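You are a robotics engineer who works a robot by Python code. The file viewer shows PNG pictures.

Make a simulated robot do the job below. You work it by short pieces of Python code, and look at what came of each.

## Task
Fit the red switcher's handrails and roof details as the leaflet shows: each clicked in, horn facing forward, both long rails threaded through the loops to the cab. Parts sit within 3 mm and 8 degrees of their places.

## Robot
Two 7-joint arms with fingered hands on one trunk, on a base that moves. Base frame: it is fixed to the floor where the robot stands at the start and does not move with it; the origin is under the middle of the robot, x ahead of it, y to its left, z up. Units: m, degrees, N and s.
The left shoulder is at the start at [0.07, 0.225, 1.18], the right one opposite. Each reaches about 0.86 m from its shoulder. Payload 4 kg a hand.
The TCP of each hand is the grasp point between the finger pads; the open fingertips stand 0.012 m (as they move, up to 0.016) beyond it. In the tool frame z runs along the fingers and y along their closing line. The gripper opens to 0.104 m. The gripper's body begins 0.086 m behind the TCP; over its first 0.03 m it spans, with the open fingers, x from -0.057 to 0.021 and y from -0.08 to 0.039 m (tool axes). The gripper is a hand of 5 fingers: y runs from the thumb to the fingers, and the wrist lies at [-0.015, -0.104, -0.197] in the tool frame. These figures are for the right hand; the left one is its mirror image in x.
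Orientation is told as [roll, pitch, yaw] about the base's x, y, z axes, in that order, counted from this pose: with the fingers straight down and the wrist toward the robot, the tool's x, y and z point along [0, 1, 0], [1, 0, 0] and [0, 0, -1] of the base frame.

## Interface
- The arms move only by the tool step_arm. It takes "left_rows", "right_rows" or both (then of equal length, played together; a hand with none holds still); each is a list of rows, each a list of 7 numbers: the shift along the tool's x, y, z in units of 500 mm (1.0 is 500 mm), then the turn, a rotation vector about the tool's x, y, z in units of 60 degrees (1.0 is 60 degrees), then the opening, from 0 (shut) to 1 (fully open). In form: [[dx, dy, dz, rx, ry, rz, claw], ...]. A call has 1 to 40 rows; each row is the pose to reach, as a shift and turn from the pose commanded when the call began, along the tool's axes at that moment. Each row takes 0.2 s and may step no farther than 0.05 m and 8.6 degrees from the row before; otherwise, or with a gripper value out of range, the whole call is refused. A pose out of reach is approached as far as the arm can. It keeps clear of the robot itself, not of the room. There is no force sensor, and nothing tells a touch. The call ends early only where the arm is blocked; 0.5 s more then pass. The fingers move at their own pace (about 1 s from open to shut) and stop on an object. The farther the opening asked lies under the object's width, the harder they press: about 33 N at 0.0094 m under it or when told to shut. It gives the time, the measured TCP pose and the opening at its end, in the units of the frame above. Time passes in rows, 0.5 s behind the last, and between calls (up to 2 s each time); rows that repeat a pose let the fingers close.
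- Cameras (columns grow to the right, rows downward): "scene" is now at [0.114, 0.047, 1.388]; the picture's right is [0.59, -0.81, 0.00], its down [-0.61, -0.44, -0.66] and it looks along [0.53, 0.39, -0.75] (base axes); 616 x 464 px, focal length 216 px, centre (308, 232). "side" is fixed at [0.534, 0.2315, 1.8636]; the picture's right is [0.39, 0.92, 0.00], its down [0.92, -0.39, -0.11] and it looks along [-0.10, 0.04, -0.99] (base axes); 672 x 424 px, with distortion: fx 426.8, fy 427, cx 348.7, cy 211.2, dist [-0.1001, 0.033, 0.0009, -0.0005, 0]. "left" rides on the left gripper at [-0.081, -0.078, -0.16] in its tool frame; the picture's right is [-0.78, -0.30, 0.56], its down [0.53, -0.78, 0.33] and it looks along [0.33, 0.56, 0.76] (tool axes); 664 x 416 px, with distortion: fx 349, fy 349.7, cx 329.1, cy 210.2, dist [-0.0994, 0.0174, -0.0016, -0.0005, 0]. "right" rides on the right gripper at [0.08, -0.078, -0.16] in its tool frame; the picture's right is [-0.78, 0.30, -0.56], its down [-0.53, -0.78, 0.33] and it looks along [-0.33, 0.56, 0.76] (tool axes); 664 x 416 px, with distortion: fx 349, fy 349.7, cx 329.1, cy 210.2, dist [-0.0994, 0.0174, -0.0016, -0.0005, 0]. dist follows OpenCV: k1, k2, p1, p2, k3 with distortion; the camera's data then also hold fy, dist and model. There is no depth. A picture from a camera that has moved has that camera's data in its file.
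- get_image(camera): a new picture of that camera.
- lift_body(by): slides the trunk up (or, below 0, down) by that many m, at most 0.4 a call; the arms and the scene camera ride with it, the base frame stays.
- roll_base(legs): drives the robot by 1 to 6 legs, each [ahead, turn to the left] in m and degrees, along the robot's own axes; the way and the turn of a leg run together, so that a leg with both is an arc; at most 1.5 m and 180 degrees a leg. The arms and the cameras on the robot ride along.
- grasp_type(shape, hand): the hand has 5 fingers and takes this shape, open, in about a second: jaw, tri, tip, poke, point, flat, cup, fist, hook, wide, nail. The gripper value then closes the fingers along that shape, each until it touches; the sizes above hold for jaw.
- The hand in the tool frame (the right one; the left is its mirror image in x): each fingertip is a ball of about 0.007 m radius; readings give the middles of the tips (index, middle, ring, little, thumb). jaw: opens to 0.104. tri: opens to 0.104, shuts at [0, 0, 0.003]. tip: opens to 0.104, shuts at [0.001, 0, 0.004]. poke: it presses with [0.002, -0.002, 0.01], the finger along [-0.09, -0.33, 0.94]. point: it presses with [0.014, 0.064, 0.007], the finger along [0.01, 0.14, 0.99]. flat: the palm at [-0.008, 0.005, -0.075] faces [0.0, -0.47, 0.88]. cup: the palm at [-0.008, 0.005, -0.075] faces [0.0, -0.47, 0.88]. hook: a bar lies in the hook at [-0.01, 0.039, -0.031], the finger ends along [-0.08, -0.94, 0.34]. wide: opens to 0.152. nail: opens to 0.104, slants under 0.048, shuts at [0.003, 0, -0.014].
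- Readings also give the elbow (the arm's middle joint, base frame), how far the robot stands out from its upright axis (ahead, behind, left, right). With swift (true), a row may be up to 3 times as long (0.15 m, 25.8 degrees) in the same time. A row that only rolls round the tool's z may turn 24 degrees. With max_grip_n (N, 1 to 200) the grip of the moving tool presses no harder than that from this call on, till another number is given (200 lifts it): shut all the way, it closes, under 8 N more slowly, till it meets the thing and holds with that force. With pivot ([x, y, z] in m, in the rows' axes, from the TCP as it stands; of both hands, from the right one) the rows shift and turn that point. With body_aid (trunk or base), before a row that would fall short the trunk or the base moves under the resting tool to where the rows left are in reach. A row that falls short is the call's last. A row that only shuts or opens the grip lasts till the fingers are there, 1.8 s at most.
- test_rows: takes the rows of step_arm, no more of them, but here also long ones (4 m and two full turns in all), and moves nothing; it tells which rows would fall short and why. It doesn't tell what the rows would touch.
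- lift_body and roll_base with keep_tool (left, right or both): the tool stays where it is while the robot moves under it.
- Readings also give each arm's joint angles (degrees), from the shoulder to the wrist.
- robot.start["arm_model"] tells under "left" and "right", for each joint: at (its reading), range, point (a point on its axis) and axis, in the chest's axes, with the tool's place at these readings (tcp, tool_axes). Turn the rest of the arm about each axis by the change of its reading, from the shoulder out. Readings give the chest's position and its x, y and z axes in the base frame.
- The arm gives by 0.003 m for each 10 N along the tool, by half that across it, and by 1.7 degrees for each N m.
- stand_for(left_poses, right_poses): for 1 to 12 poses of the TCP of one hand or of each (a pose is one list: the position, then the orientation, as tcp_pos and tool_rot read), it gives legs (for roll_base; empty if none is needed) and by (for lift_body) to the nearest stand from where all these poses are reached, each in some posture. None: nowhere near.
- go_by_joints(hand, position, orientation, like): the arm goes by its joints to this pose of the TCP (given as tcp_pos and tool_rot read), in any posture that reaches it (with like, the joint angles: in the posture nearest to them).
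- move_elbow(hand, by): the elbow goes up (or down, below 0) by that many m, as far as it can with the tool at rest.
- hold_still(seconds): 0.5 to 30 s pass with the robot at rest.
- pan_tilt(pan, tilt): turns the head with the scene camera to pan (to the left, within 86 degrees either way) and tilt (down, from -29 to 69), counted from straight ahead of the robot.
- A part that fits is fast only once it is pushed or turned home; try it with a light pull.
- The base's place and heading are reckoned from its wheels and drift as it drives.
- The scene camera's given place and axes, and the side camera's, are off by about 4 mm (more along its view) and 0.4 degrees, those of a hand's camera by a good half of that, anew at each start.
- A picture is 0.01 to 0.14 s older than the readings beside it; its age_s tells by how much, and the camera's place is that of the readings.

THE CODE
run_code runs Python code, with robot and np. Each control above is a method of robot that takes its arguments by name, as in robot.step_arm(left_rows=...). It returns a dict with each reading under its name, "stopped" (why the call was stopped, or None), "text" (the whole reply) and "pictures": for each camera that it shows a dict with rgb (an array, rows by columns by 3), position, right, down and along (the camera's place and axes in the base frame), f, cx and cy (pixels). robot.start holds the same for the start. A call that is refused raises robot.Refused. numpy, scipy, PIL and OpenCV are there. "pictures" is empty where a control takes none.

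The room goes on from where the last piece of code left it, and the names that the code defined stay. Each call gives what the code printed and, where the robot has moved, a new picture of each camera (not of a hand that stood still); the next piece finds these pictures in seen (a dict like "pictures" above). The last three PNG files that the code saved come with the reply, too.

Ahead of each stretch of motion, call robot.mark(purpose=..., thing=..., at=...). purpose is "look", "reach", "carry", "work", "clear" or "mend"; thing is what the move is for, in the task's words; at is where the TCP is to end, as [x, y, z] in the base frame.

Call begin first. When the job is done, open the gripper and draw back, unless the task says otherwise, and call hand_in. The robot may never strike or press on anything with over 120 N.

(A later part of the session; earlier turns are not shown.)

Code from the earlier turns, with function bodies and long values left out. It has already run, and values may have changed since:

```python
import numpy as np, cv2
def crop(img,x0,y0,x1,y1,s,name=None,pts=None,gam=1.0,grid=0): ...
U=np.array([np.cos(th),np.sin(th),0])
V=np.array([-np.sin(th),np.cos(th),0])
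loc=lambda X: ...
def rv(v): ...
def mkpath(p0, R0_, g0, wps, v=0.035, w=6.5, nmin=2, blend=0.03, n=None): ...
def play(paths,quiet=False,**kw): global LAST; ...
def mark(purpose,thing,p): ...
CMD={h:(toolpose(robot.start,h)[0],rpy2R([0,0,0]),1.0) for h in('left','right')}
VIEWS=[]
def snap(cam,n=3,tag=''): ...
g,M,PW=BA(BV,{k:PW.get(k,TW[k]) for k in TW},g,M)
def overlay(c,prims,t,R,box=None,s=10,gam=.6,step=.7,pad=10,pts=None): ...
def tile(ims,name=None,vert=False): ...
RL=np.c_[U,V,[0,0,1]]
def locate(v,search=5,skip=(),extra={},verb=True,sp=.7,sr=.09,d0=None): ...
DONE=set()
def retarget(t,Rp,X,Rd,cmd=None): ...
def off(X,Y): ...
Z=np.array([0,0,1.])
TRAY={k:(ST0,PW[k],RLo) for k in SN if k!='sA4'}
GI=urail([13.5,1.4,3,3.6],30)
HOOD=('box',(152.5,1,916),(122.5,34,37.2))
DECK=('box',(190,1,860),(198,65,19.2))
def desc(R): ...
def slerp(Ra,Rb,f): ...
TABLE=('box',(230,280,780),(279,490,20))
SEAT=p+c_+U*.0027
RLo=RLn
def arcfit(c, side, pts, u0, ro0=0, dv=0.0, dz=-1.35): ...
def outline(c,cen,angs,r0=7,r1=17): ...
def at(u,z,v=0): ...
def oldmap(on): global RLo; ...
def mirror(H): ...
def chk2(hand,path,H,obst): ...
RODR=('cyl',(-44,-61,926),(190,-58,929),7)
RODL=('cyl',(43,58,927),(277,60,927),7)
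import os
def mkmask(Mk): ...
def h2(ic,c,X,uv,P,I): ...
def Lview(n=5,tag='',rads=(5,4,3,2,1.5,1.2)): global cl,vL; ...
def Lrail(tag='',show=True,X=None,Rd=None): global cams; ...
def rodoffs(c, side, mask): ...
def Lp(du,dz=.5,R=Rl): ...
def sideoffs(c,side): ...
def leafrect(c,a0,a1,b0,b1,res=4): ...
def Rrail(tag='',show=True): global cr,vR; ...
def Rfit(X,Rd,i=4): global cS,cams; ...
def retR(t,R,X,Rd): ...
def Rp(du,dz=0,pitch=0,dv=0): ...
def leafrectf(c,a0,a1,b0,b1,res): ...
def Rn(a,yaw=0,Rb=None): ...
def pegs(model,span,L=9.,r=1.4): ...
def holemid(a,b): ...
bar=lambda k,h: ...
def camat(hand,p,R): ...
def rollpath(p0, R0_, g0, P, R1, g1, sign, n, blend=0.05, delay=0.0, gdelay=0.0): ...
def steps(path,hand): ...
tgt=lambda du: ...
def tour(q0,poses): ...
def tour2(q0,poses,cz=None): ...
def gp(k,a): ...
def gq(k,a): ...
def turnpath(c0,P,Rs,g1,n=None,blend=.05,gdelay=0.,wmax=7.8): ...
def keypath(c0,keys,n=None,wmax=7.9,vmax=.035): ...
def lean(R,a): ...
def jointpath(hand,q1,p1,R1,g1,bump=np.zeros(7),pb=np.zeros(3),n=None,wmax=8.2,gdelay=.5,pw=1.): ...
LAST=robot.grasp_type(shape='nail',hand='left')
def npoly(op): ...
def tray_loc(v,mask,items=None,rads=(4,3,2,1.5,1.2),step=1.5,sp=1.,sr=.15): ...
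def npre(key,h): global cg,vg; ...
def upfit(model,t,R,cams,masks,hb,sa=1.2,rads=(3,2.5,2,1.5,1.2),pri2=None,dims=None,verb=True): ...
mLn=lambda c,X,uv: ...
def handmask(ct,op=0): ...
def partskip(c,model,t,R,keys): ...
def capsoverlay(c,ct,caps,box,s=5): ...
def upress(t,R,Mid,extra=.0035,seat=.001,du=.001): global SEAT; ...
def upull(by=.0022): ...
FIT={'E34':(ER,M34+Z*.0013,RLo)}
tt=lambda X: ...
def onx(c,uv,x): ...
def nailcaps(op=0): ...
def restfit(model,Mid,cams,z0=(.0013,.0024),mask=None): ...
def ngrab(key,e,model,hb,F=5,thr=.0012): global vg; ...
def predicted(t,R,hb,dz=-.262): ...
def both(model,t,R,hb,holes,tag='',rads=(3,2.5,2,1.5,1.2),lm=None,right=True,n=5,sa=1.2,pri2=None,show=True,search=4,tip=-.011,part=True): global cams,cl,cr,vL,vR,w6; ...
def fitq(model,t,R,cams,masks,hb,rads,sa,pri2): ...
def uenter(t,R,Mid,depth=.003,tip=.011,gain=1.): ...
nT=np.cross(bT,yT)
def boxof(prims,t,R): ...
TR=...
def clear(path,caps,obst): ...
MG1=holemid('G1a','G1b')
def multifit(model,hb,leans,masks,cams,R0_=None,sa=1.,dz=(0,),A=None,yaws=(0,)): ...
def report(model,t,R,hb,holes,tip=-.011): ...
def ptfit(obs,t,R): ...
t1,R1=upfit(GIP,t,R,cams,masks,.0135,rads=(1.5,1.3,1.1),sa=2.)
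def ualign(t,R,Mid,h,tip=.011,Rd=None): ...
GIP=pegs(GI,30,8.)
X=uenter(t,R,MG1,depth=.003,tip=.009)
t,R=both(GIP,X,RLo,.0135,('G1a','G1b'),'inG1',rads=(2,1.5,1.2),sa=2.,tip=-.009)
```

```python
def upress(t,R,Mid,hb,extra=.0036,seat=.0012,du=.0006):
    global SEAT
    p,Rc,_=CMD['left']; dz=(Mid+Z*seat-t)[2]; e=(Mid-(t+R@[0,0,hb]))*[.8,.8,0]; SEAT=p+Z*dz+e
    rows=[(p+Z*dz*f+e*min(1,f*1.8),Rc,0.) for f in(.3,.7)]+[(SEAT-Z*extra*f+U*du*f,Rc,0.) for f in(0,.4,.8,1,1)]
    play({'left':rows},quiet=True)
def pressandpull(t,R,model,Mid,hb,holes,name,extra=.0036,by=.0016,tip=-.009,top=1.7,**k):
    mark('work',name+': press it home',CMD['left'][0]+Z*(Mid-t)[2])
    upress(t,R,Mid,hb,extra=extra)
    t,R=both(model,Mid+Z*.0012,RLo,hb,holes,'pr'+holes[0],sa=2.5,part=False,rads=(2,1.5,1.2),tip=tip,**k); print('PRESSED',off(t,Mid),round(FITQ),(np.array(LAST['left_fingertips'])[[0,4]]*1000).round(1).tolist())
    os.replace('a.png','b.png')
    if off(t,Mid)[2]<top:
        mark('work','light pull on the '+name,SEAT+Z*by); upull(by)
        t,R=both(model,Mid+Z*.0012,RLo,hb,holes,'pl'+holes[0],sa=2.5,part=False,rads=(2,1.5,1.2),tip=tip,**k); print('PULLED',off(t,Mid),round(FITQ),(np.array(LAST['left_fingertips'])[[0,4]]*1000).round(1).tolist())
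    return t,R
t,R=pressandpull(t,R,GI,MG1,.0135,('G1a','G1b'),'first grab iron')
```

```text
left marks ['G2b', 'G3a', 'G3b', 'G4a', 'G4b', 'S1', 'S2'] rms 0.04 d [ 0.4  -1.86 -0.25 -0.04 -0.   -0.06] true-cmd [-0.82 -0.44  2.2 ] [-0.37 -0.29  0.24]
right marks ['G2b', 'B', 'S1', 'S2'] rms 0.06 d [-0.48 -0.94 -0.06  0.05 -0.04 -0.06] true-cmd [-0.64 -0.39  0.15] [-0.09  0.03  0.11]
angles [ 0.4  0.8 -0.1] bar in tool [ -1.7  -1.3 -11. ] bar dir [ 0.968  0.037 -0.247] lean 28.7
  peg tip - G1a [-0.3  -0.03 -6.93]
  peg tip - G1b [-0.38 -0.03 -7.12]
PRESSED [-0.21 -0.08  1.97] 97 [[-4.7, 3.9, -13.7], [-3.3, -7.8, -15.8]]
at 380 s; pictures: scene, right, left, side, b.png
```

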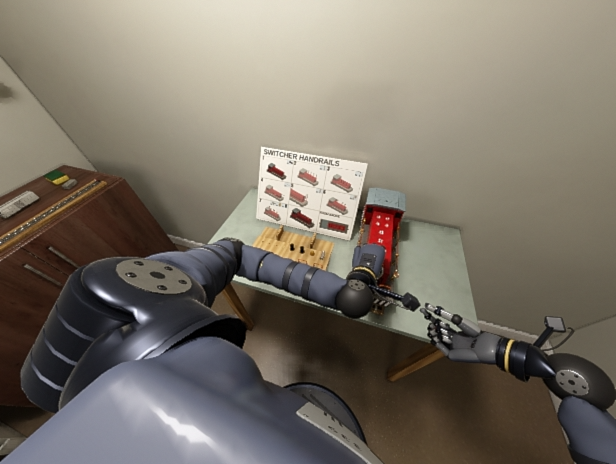

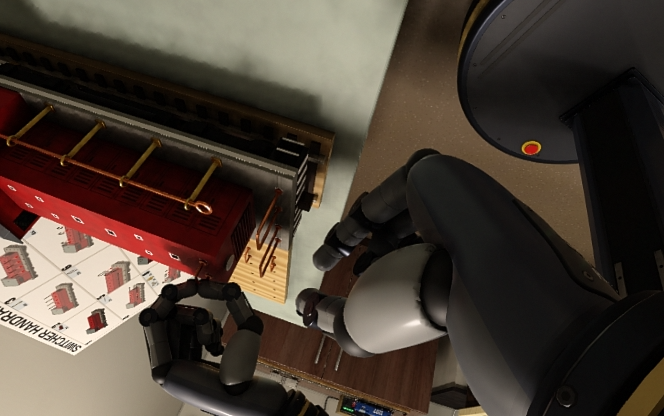

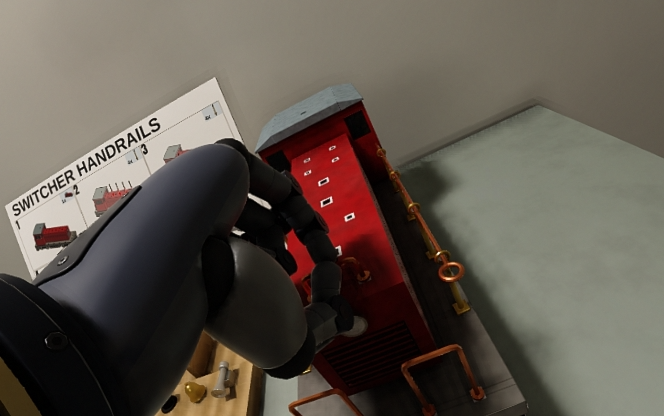

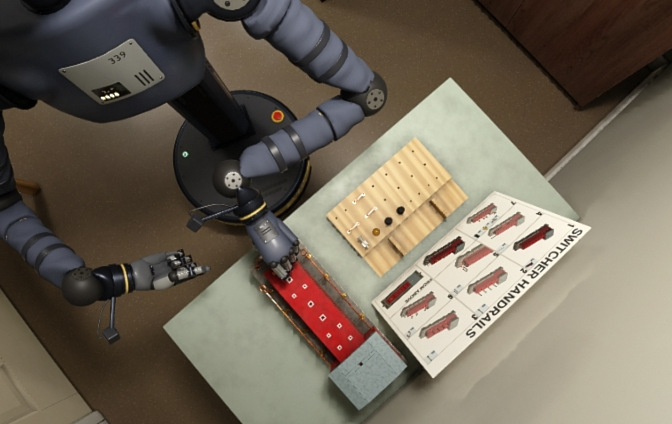

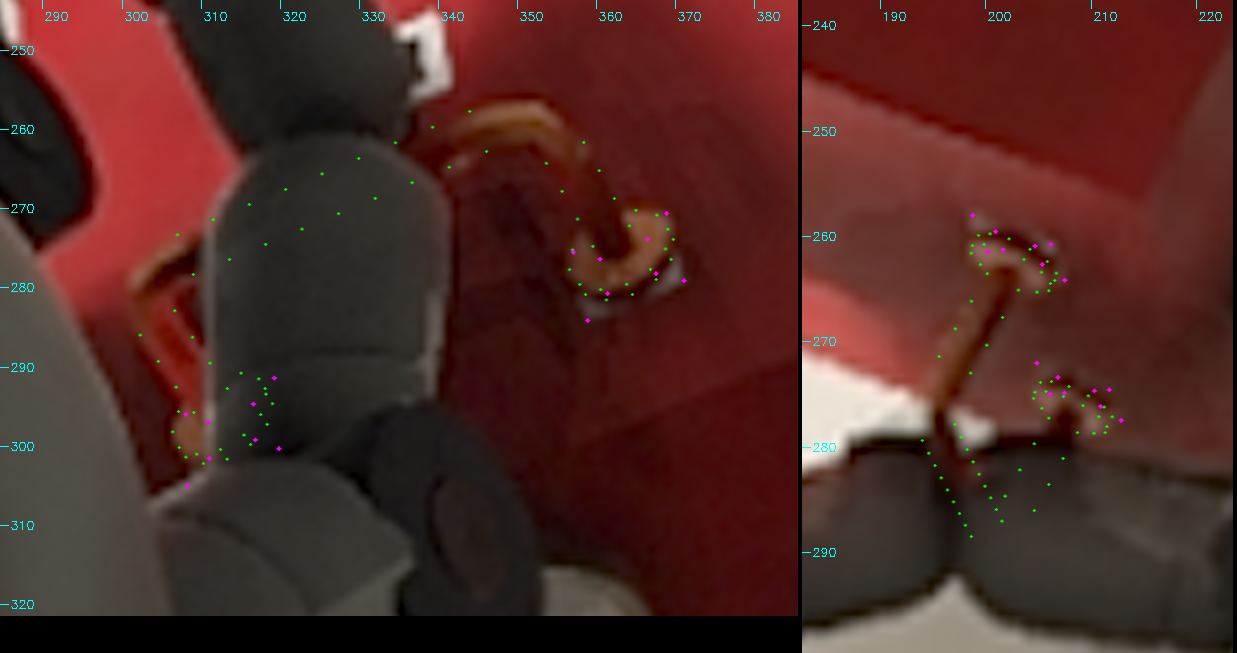

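```python
p,Rc,_=CMD['left']; play({'left':[(p-Z*.0012+U*.0002,Rc,0.)]*2},quiet=True)
t,R=both(GI,MG1+Z*.0012,RLo,.0135,('G1a','G1b'),'prG1b',sa=2.5,part=False,rads=(2,1.5,1.2),tip=-.009); print('PRESSED',off(t,MG1),round(FITQ),(np.array(LAST['left_fingertips'])[[0,4]]*1000).round(1).tolist())
def tagged(tag,cam): return [v for v in VIEWS if v['tag']==tag and v['cam']==cam][-1]
tile([crop(tagged(k,'left')['f32'],345,250,385,295,11,gam=.5) for k in('prG1a','prG1b')]+[crop(tagged(k,'right')['f32'],190,250,220,290,12,gam=.5) for k in('prG1a','prG1b')],'b.png')
```

```text
left marks ['G2b', 'G3a', 'G3b', 'G4a', 'G4b', 'S1', 'S2'] rms 0.06 d [ 0.37 -1.85 -0.18 -0.03  0.   -0.06] true-cmd [-0.98 -0.54  3.26] [-0.42 -0.3   0.19]
right marks ['G2b', 'B', 'S1', 'S2'] rms 0.04 d [-0.11 -0.43 -0.19  0.03 -0.03 -0.04] true-cmd [-0.59  0.01  0.31] [-0.11  0.02  0.18]
angles [0.6 0.9 0.5] bar in tool [ -1.6  -1.2 -10.9] bar dir [ 0.966  0.03  -0.256] lean 28.8
  peg tip - G1a [-0.33  0.02 -7.04]
  peg tip - G1b [-0.09  0.02 -7.34]
PRESSED [-0.07 -0.07  1.81] 97 [[-4.7, 3.9, -13.7], [-3.3, -7.8, -15.8]]
at 380 s; pictures: scene, right, side, a.png, b.png
```

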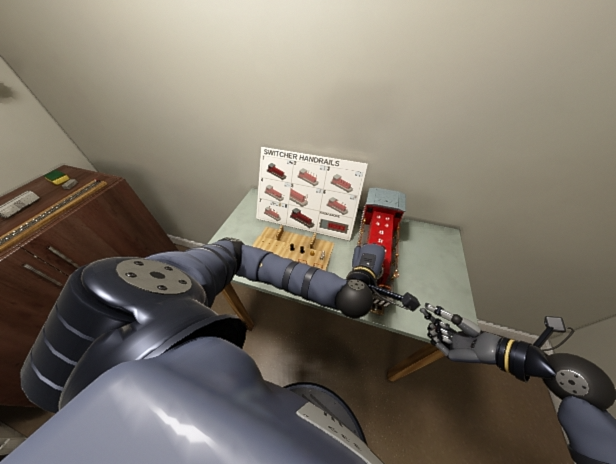

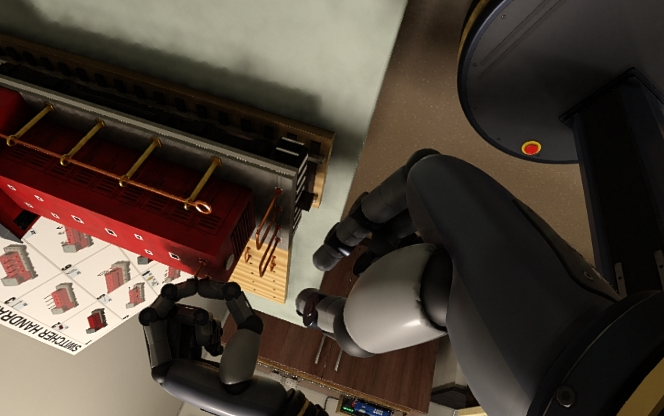

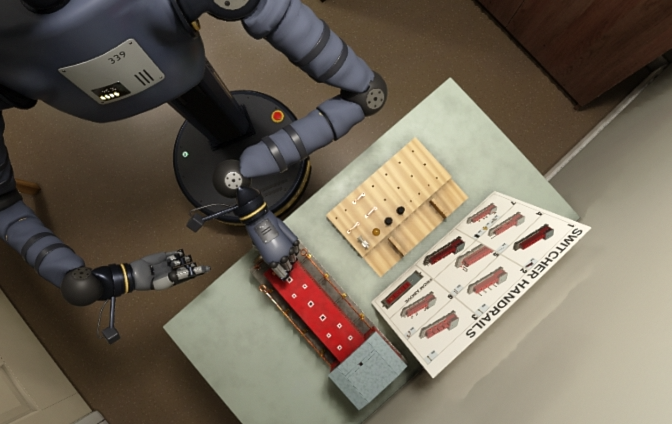

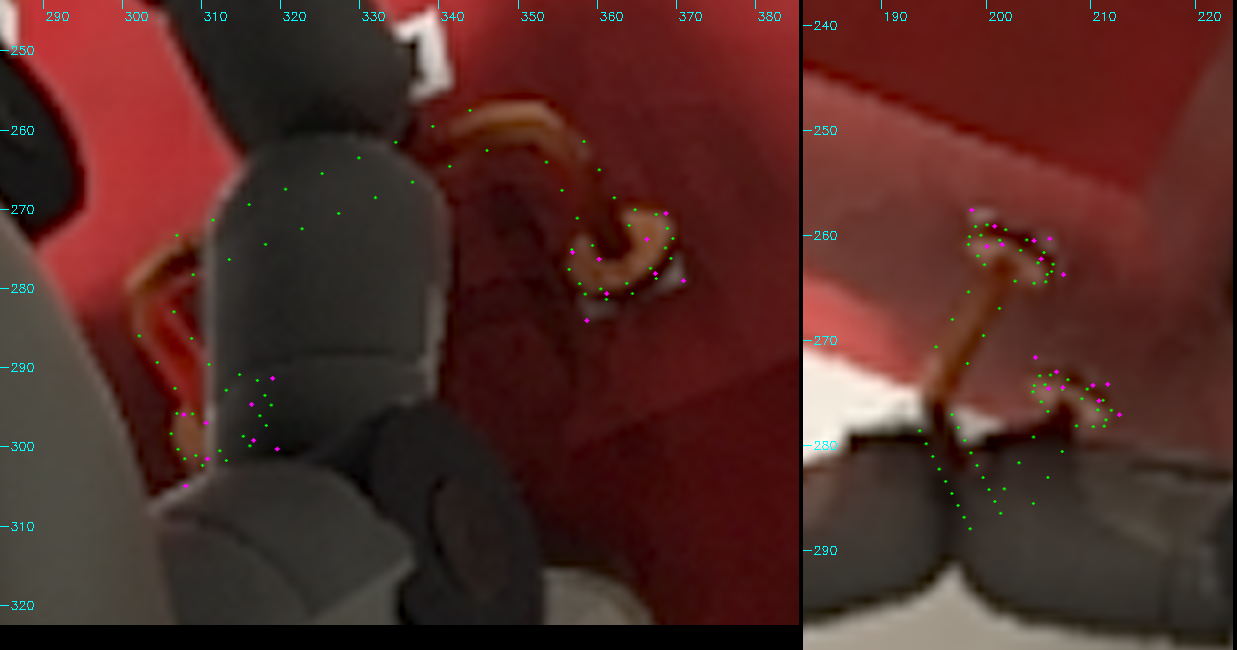

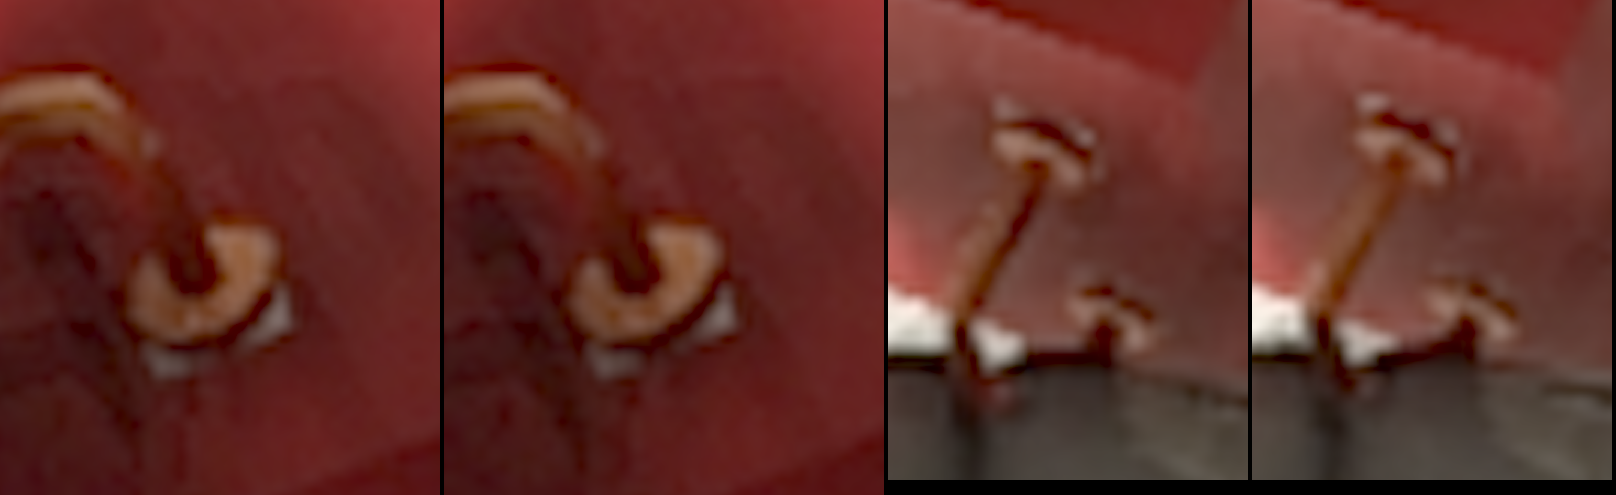

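```python
SEAT=SEAT+Z*.0004
mark('work','light pull on the grab iron',SEAT+Z*.0016); upull(.0016)
t,R=both(GI,MG1+Z*.0016,RLo,.0135,('G1a','G1b'),'plG1',sa=2.5,part=False,rads=(2,1.5,1.2),tip=-.009); print('PULLED',off(t,MG1),round(FITQ),(np.array(LAST['left_fingertips'])[[0,4]]*1000).round(1).tolist())
tile([crop(tagged(k,'left')['f32'],345,250,385,295,11,gam=.5) for k in('prG1b','plG1')]+[crop(tagged(k,'right')['f32'],190,250,220,290,12,gam=.5) for k in('prG1b','plG1')],'a.png')
```

```text
left marks ['G2b', 'G3b', 'G4a', 'G4b', 'S2'] rms 0.03 d [-0.36 -0.28 -0.16 -0.   -0.03  0.03] true-cmd [-0.15 -0.16 -2.37] [-0.07 -0.01  0.17]
right marks ['G2a', 'G2b', 'B', 'S1', 'S2'] rms 0.03 d [-0.57  0.06  0.09  0.04 -0.04  0.05] true-cmd [ 0.49 -0.77 -0.14] [-0.08  0.13  0.18]
angles [0.3 1.  0.4] bar in tool [-1.6 -1.8 -9.8] bar dir [ 0.969  0.025 -0.247] lean 28.6
  peg tip - G1a [-0.27  0.05 -7.14]
  peg tip - G1b [-0.04  0.05 -7.31]
PULLED [-0.   -0.    1.78] 105 [[-4.6, 3.3, -12.9], [-3.0, -8.5, -15.0]]
at 381 s; pictures: scene, right, side, a.png
```

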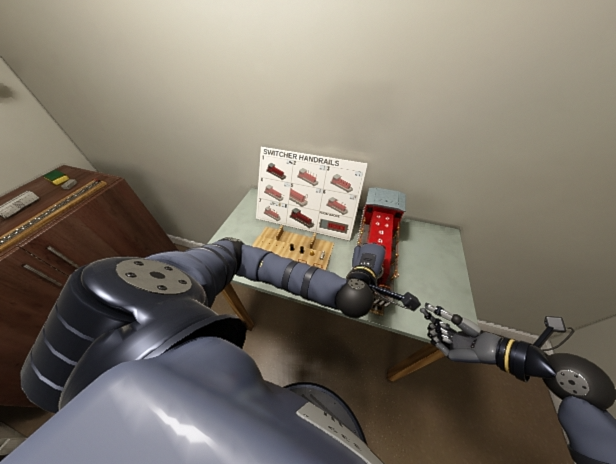

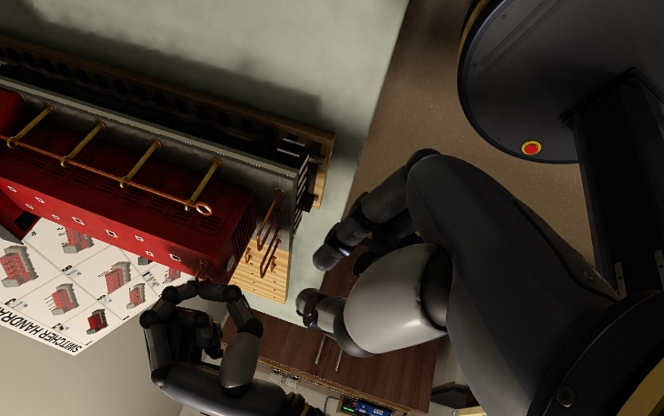

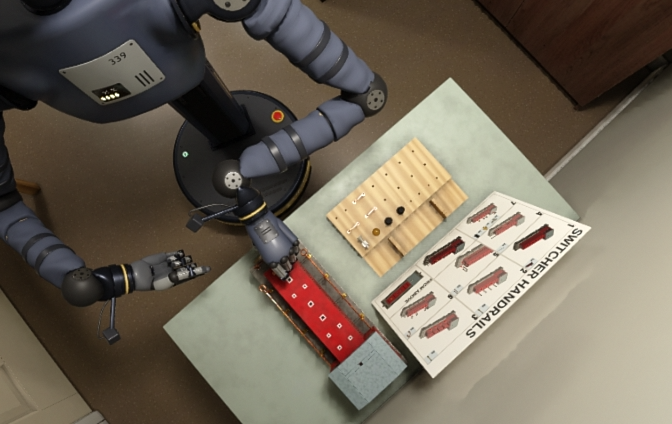

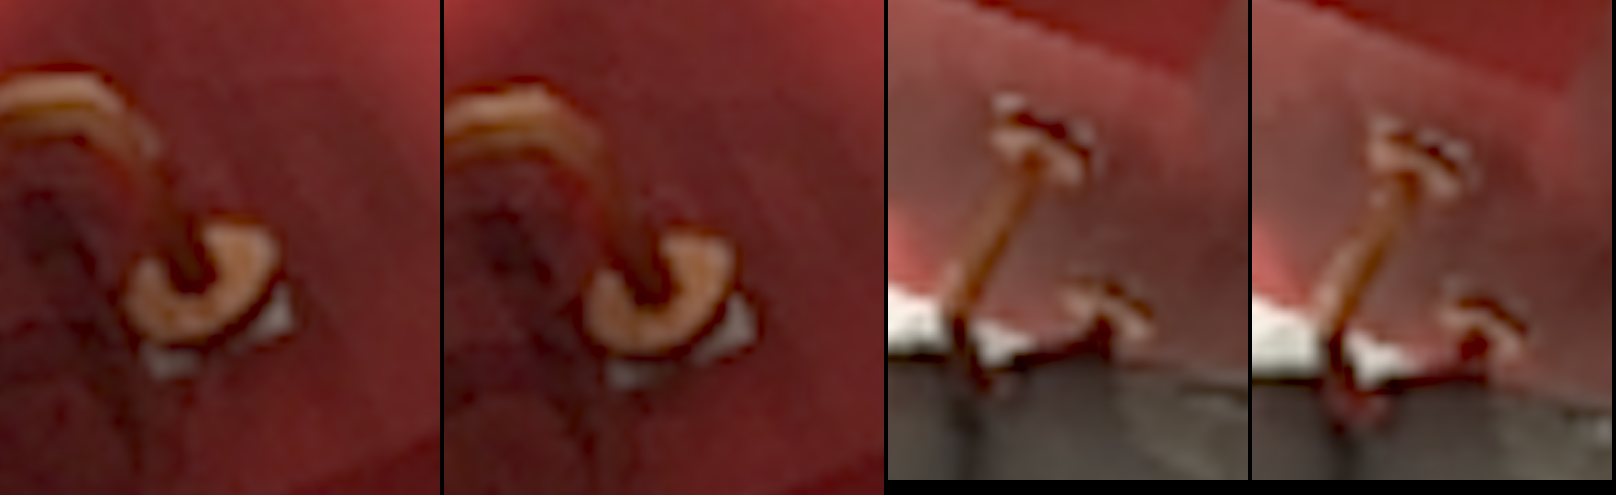

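```python
DONE.update(['G1a','G1b']); FIT['G1']=(GI,MG1+Z*.0015,RLo); NP=np.array([-1.6,-2.0,-9.3])/1000
Rg3=Rn(12); pg3=bar('g3',.0135)-Rg3@NP+Z*.0007+V*.0007+U*.0004
p,Rc,_=CMD['left']; ps=SEAT+Z*.0002; nW=Rc@nT
path=[(ps,Rc,0.),(ps,Rc,.085),(ps,Rc,.085)]+mkpath(ps,Rc,.085,[(ps-nW*.028,Rc,.085),(ps-nW*.03+V*.12,slerp(Rc,Rg3,.5),.135),(pg3-Rg3@nT*.06,Rg3,.135),(pg3,Rg3,.135)],v=.036,blend=[.012,.05,.035])
print(steps(path,'left')); ok=chk2('left',path,nailcaps(5),[HOOD,DECK,TABLE,RODL,RODR]); c1_=clear(path,nailcaps(8),TR); c2_=clear(path,nailcaps(8),[o for k in('g2','g4') for o in boxof(*TRAY[k])]).min(); c3_=clear(path[5:],nailcaps(8),boxof(*FIT['E12'])+boxof(*FIT['G1'])).min(); print(c1_,c2_,c3_)
if ok and min(c1_.min(),c2_,c3_)>4:
    mark('clear','fitted grab iron',ps-nW*.028); r=play({'left':path[:3]},quiet=True)
    mark('reach','second grab iron',pg3); r=play({'left':path[3:]}); e=npre('g3',.0135)
    vR=snap('right',8,'afterG1'); cr=locate(vR,search=3,sp=1.2,sr=.2); w6=vR
    t,R=restfit(GI,MG1,[cr]); tile([overlay(cr,GI,t,R,s=12,step=2.5,pad=12)],'b.png')
```

```text
(np.float64(32.76192026060318), np.float64(2.095779355491394))
left 17 q min [ 16.  33. -74. 119. -22. -95.  93.] max [ 37.  79. -66. 140.  -7. -48. 121.] end [ 16.  73. -70. 119. -22. -48. 121.] elbow [0.11 0.54 1.17] lowest elbow 1.05
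  min clear [ 7. 77. 31. 51. 57.]
   every row is in reach
[10. 58. 37. 33.] 12.0 20.0
left t 385.6 uvz [ 36.1 239.3 826.2] err [ 0.2  0.1 -0.1] [-0.14  0.   -0.08] w 0.0141 q [15, 73, -69, 119, -22, -48, 121]
edges 141 rms 0.61 d [ 0.21 -1.   -0.24 -0.   -0.01  0.  ] true-cmd [-0.71 -0.62 -0.53]
bar in tool [-1.64 -1.73 -9.06] tips [[-2.4, 13.4, -13.9], [-2.2, -14.7, -14.7]]
right marks ['G2a', 'B', 'S1', 'S2'] rms 0.08 d [-0.23 -0.23 -0.    0.03 -0.12  0.02] true-cmd [ 0.36 -1.14 -0.06] [-0.14  0.05  0.25]
  rest [-0.02  0.    1.01] [ 0.2  0.6 -0. ] 112
  rest [0.   0.01 1.18] [-0.2  0.2 -0.1] 124
at 386 s; pictures: scene, right, left, side, a.png, b.png
```

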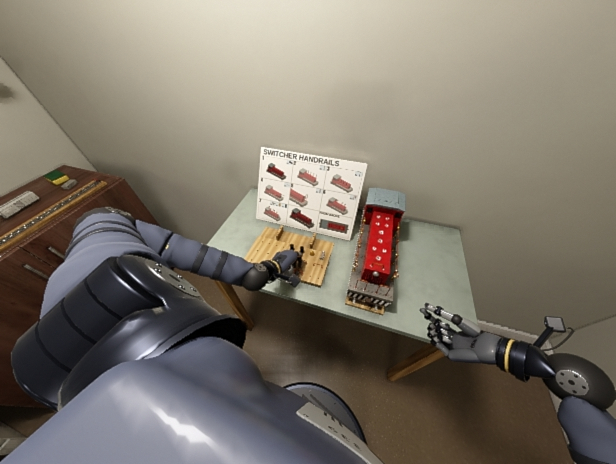

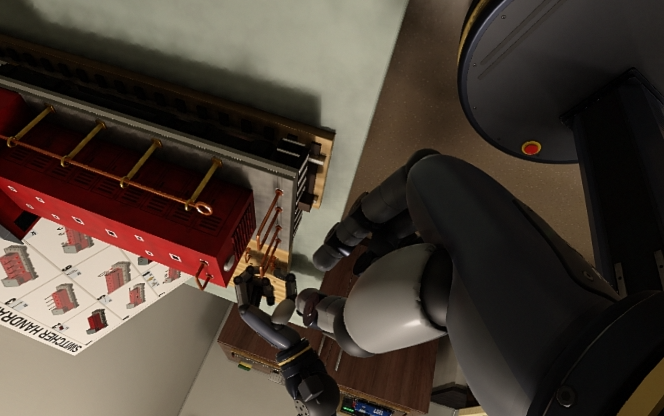

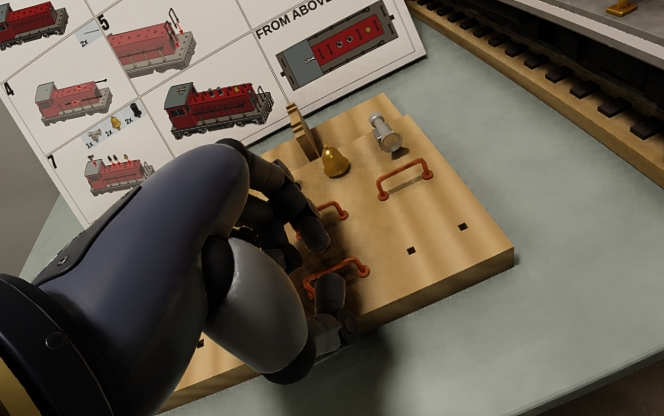

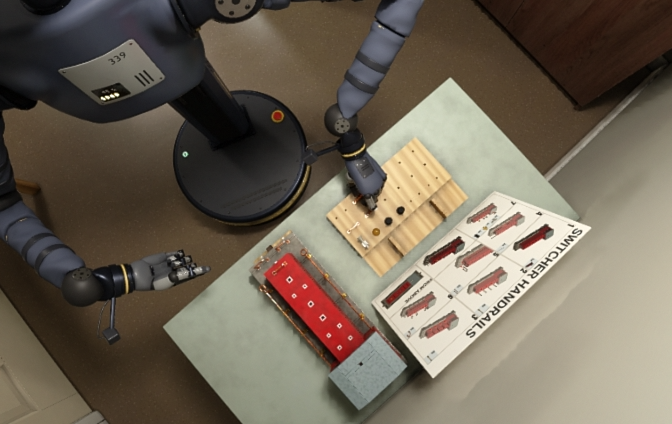

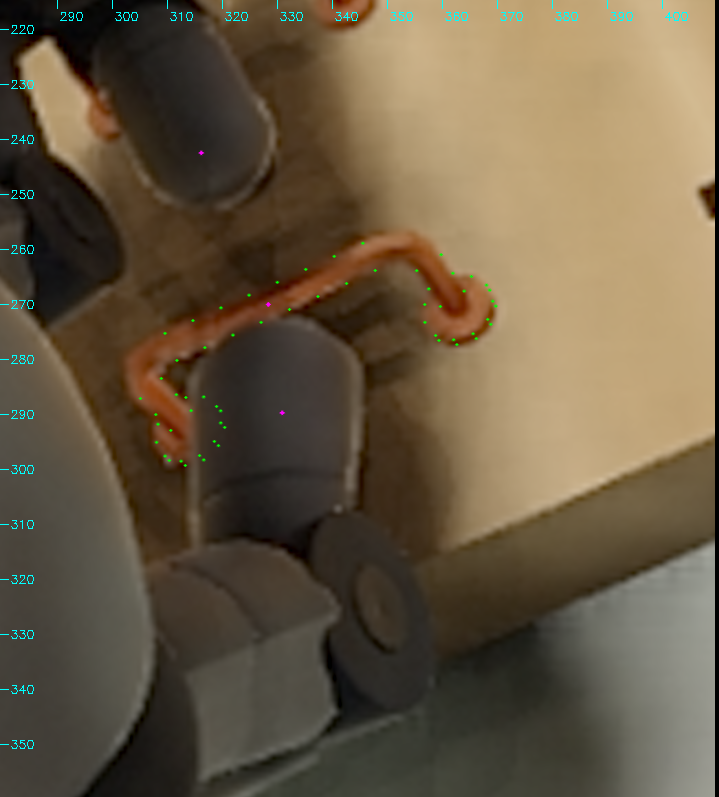

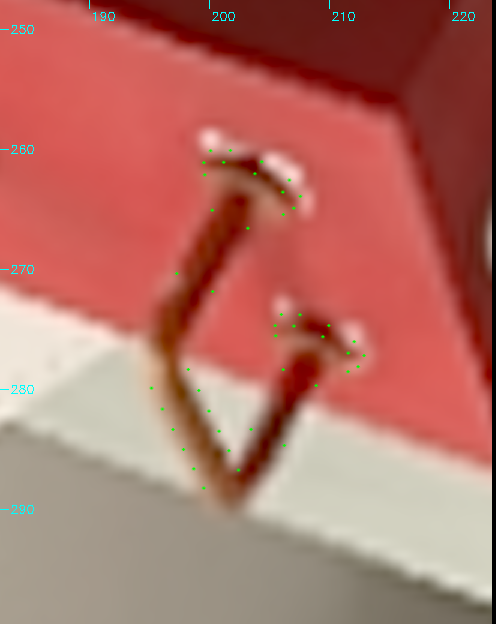

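```python
t,R=ngrab('g3',e,GI,.0135,thr=.0015)
MG2=holemid('G2a','G2b'); Xh=MG2+Z*.016; tg=retarget(t,RL@rv([0,2,0]),Xh,RLo); p,Rc,_=CMD['left']
up=[(p+Z*z/1000,Rc,0.) for z in(1.5,4.5,10,19)]
path=up+mkpath(*up[-1],[(p+Z*.17-V*.035+U*.02,Rc,0),(tg[0]+Z*.022+V*.04,tg[1],0),(tg[0]+Z*.014,tg[1],0),tg],v=.038,blend=[.08,.02,.012])[1:]
Pt=Rc.T@(t-p); Rrel=Rc.T@R; print([(loc(a+b@(Pt+Rrel@[0,0,-.009]))*1000).round().astype(int).tolist() for a,b,_ in path],steps(path,'left'))
ft=np.array(LAST['left_fingertips'])*1000
if chk2('left',path,nailcaps(0),[HOOD,DECK,TABLE,RODL,RODR]) and clear(path,nailcaps(0),boxof(*FIT['G1'])).min()>8 and np.linalg.norm(ft[0]-ft[4])<14.5:
    mark('carry','second grab iron',tg[0]-Z*.015); r=play({'left':path})
    t,R=both(GIP,Xh,RLo,.0135,('G2a','G2b'),'hovG2',rads=(2.5,2,1.5,1.2),tip=-.009,sa=2.); print(FITQ)
```

```text
tips [[-3.9, 4.7, -14.3], [-2.9, -8.6, -15.1]]
edges 142 rms 0.65 d [ 0.27 -0.95 -0.23 -0.01 -0.01  0.01] true-cmd [-0.42 -0.53 -0.17]
fit n [78] rms 0.66 moved [ 0.11  0.12  0.51 -0.31  3.01 -0.27] sd [0.16 0.11 0.28 0.49 0.57 0.61] []
angles [ 0.7  2.9 -0.7] bar in tool [-1.8 -1.2 -9. ] bar dir [ 0.963  0.008 -0.269] lean 15.0
moved in the tray [0.15 0.08 0.51]
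[[31, 239, 814], [31, 239, 817], [31, 239, 822], [31, 239, 831], [34, 234, 855], [38, 227, 885], [43, 219, 919], [50, 203, 950], [60, 177, 972], [72, 144, 981], [83, 110, 982], [95, 77, 982], [105, 42, 982], [107, 12, 977], [107, -1, 966], [107, -1, 960]] (np.float64(35.7685393492313), np.float64(0.41854504439677503))
left 16 q min [ 15.  36. -69. 116. -22. -84.  89.] max [ 47.  81. -60. 137.  14. -48. 121.] end [ 46.  36. -65. 116.   7. -83.  90.] elbow [0.27 0.41 1.09] lowest elbow 1.09
  min clear [ 26. 100.  33.  66.  70.]
   every row is in reach
left t 390.7 uvz [ 1.119e+02 -5.000e-01  9.736e+02] err [ 0.4  0.4 -0.6] [ 0.15 -0.3  -0.01] w 0.0 q [47, 37, -68, 116, 7, -82, 92]
  partial G2b 0.84 0.94 [-0.06  0.1 ]
left marks ['G3b', 'G4b', 'B', 'G2b'] rms 0.03 d [-0.17 -1.5  -0.69 -0.03  0.06 -0.01] true-cmd [-0.3  -0.73 -1.02] [ 0.05 -0.2  -0.03]
  partial G2a 1.0 0.87 [0.06 0.05]
  partial G2b 1.0 0.79 [-0.05  0.03]
right marks ['G2a', 'B', 'S1', 'S2', 'G2b'] rms 0.05 d [-0.33  0.06 -0.16  0.04 -0.09  0.05] true-cmd [ 0.48 -0.69 -0.29] [-0.1   0.08  0.23]
fit n [88, 120] rms 0.84 moved [ 0.01 -0.03  0.02 -0.05  0.05 -0.02] sd [0.05 0.05 0.06 0.25 0.37 0.18] []
angles [ 0.   2.6 -1.1] bar in tool [-1.6 -1.2 -9.8] bar dir [ 0.967  0.017 -0.253] lean 16.8
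  peg tip - G2a [-0.64  0.06  6.85]
  peg tip - G2b [-1.2   0.06  6.85]
123.96531796920719
at 391 s; pictures: scene, right, left, side, b.png, a.png
```

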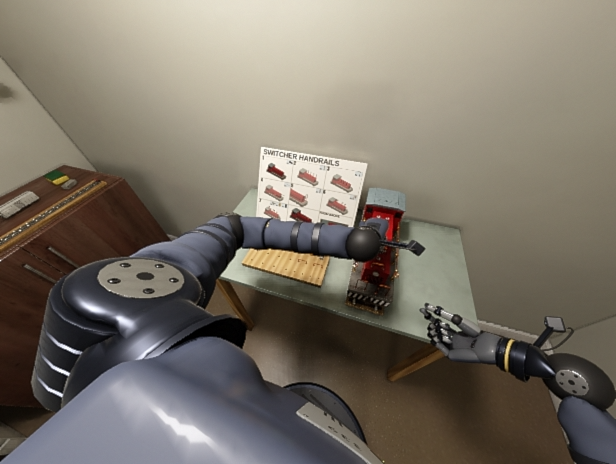

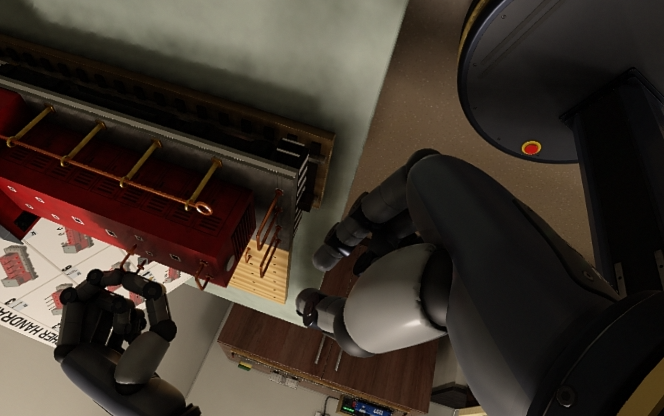

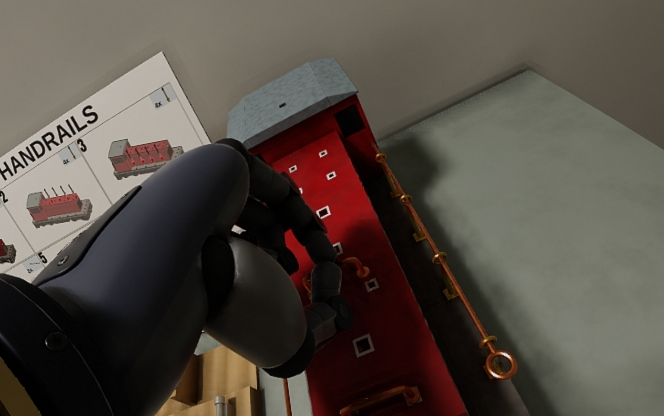

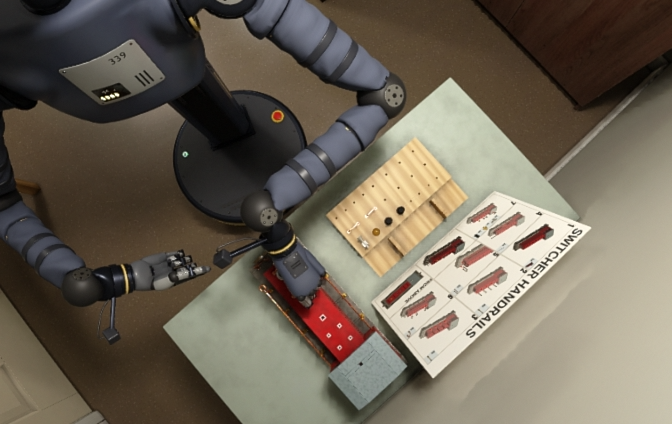

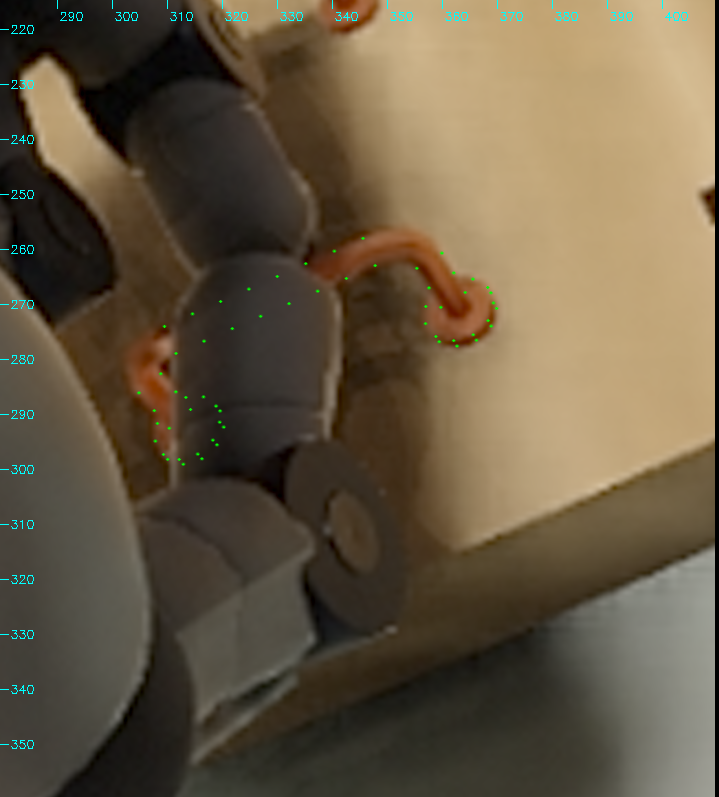

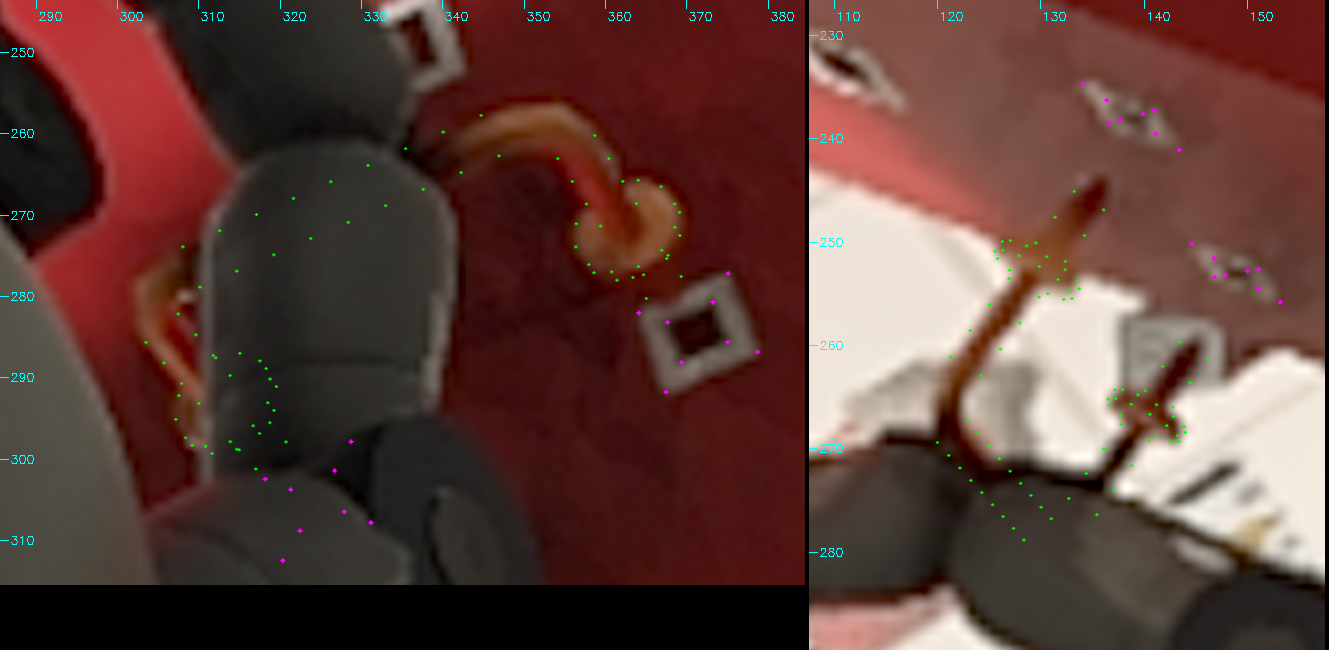

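```python
def errs(t,R,holes,tip):
    s=np.linalg.norm(PW[holes[0]]-PW[holes[1]])/2; return np.array([off(t+R@[0,sg*s,tip],PW[k]) for k,sg in zip(holes,(1,-1))])
def alignenter(t,R,model,Mid,hb,holes,tip=.009,**k):
    X=ualign(t,R,Mid,.002,tip=tip); t,R=both(model,X,RLo,hb,holes,'al'+holes[0],rads=(2,1.5,1.2),sa=2.,tip=-tip,**k); E=errs(t,R,holes,-tip); print('q',round(FITQ)); os.replace('a.png','b.png')
    if np.abs(E[:,:2]).max()<.8 and abs(E[0,0]-E[1,0])<.5 and FITQ>90:
        X=uenter(t,R,Mid,depth=.003,tip=tip,gain=.9); t,R=both(model,X,RLo,hb,holes,'in'+holes[0],rads=(2,1.5,1.2),sa=2.,tip=-tip,**k); print('ENTERED? q',round(FITQ))
    return t,R
t,R=alignenter(t,R,GIP,MG2,.0135,('G2a','G2b'))
```

```text
partial G2b 0.71 0.96 [0.   0.04]
left marks ['G3b', 'G4b', 'B', 'G2b'] rms 0.02 d [ 0.91 -1.29  0.28 -0.01 -0.01 -0.03] true-cmd [-0.12 -1.02 -0.87] [-0.13 -0.01 -0.2 ]
  partial G2a 0.86 0.89 [-0.12  0.2 ]
right marks ['G3a', 'G3b', 'G4a', 'S1', 'S2', 'G2a'] rms 0.09 d [-0.81  0.02  0.1   0.01 -0.11  0.03] true-cmd [ 0.18 -0.74 -0.  ] [-0.15  0.06  0.12]
fit n [88, 132] rms 0.80 moved [ 0.02  0.02 -0.1  -0.11  0.1   0.04] sd [0.05 0.05 0.06 0.23 0.35 0.19] []
angles [ 0.1 -1.1  0.2] bar in tool [-1.5 -1.4 -9.6] bar dir [ 0.966  0.013 -0.259] lean 15.5
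  peg tip - G2a [ 0.43 -0.22  1.91]
  peg tip - G2b [ 0.52 -0.22  1.86]
q 139
left marks ['G3b', 'G4b'] rms 0.02 d [ 0.48 -1.71 -0.23 -0.01  0.01 -0.06] true-cmd [-1.25 -1.26 -0.31] [-0.1  -0.01 -0.3 ]
right marks ['S1', 'S2'] rms 0.04 d [-0.66 -0.05  0.31  0.03 -0.02  0.01] true-cmd [ 0.16 -1.04  0.18] [-0.09  0.15  0.14]
fit n [84, 122] rms 0.89 moved [-0.   -0.    0.03  0.06 -0.01 -0.01] sd [0.06 0.06 0.07 0.26 0.39 0.22] []
angles [ 0.9 -2.7  0.4] bar in tool [-1.6 -1.1 -9.2] bar dir [ 0.962  0.01  -0.273] lean 13.9
  peg tip - G2a [-0.22 -0.06 -2.39]
  peg tip - G2b [ 0.02 -0.05 -2.86]
ENTERED? q 115
at 393 s; pictures: scene, left, side, b.png, a.png
```

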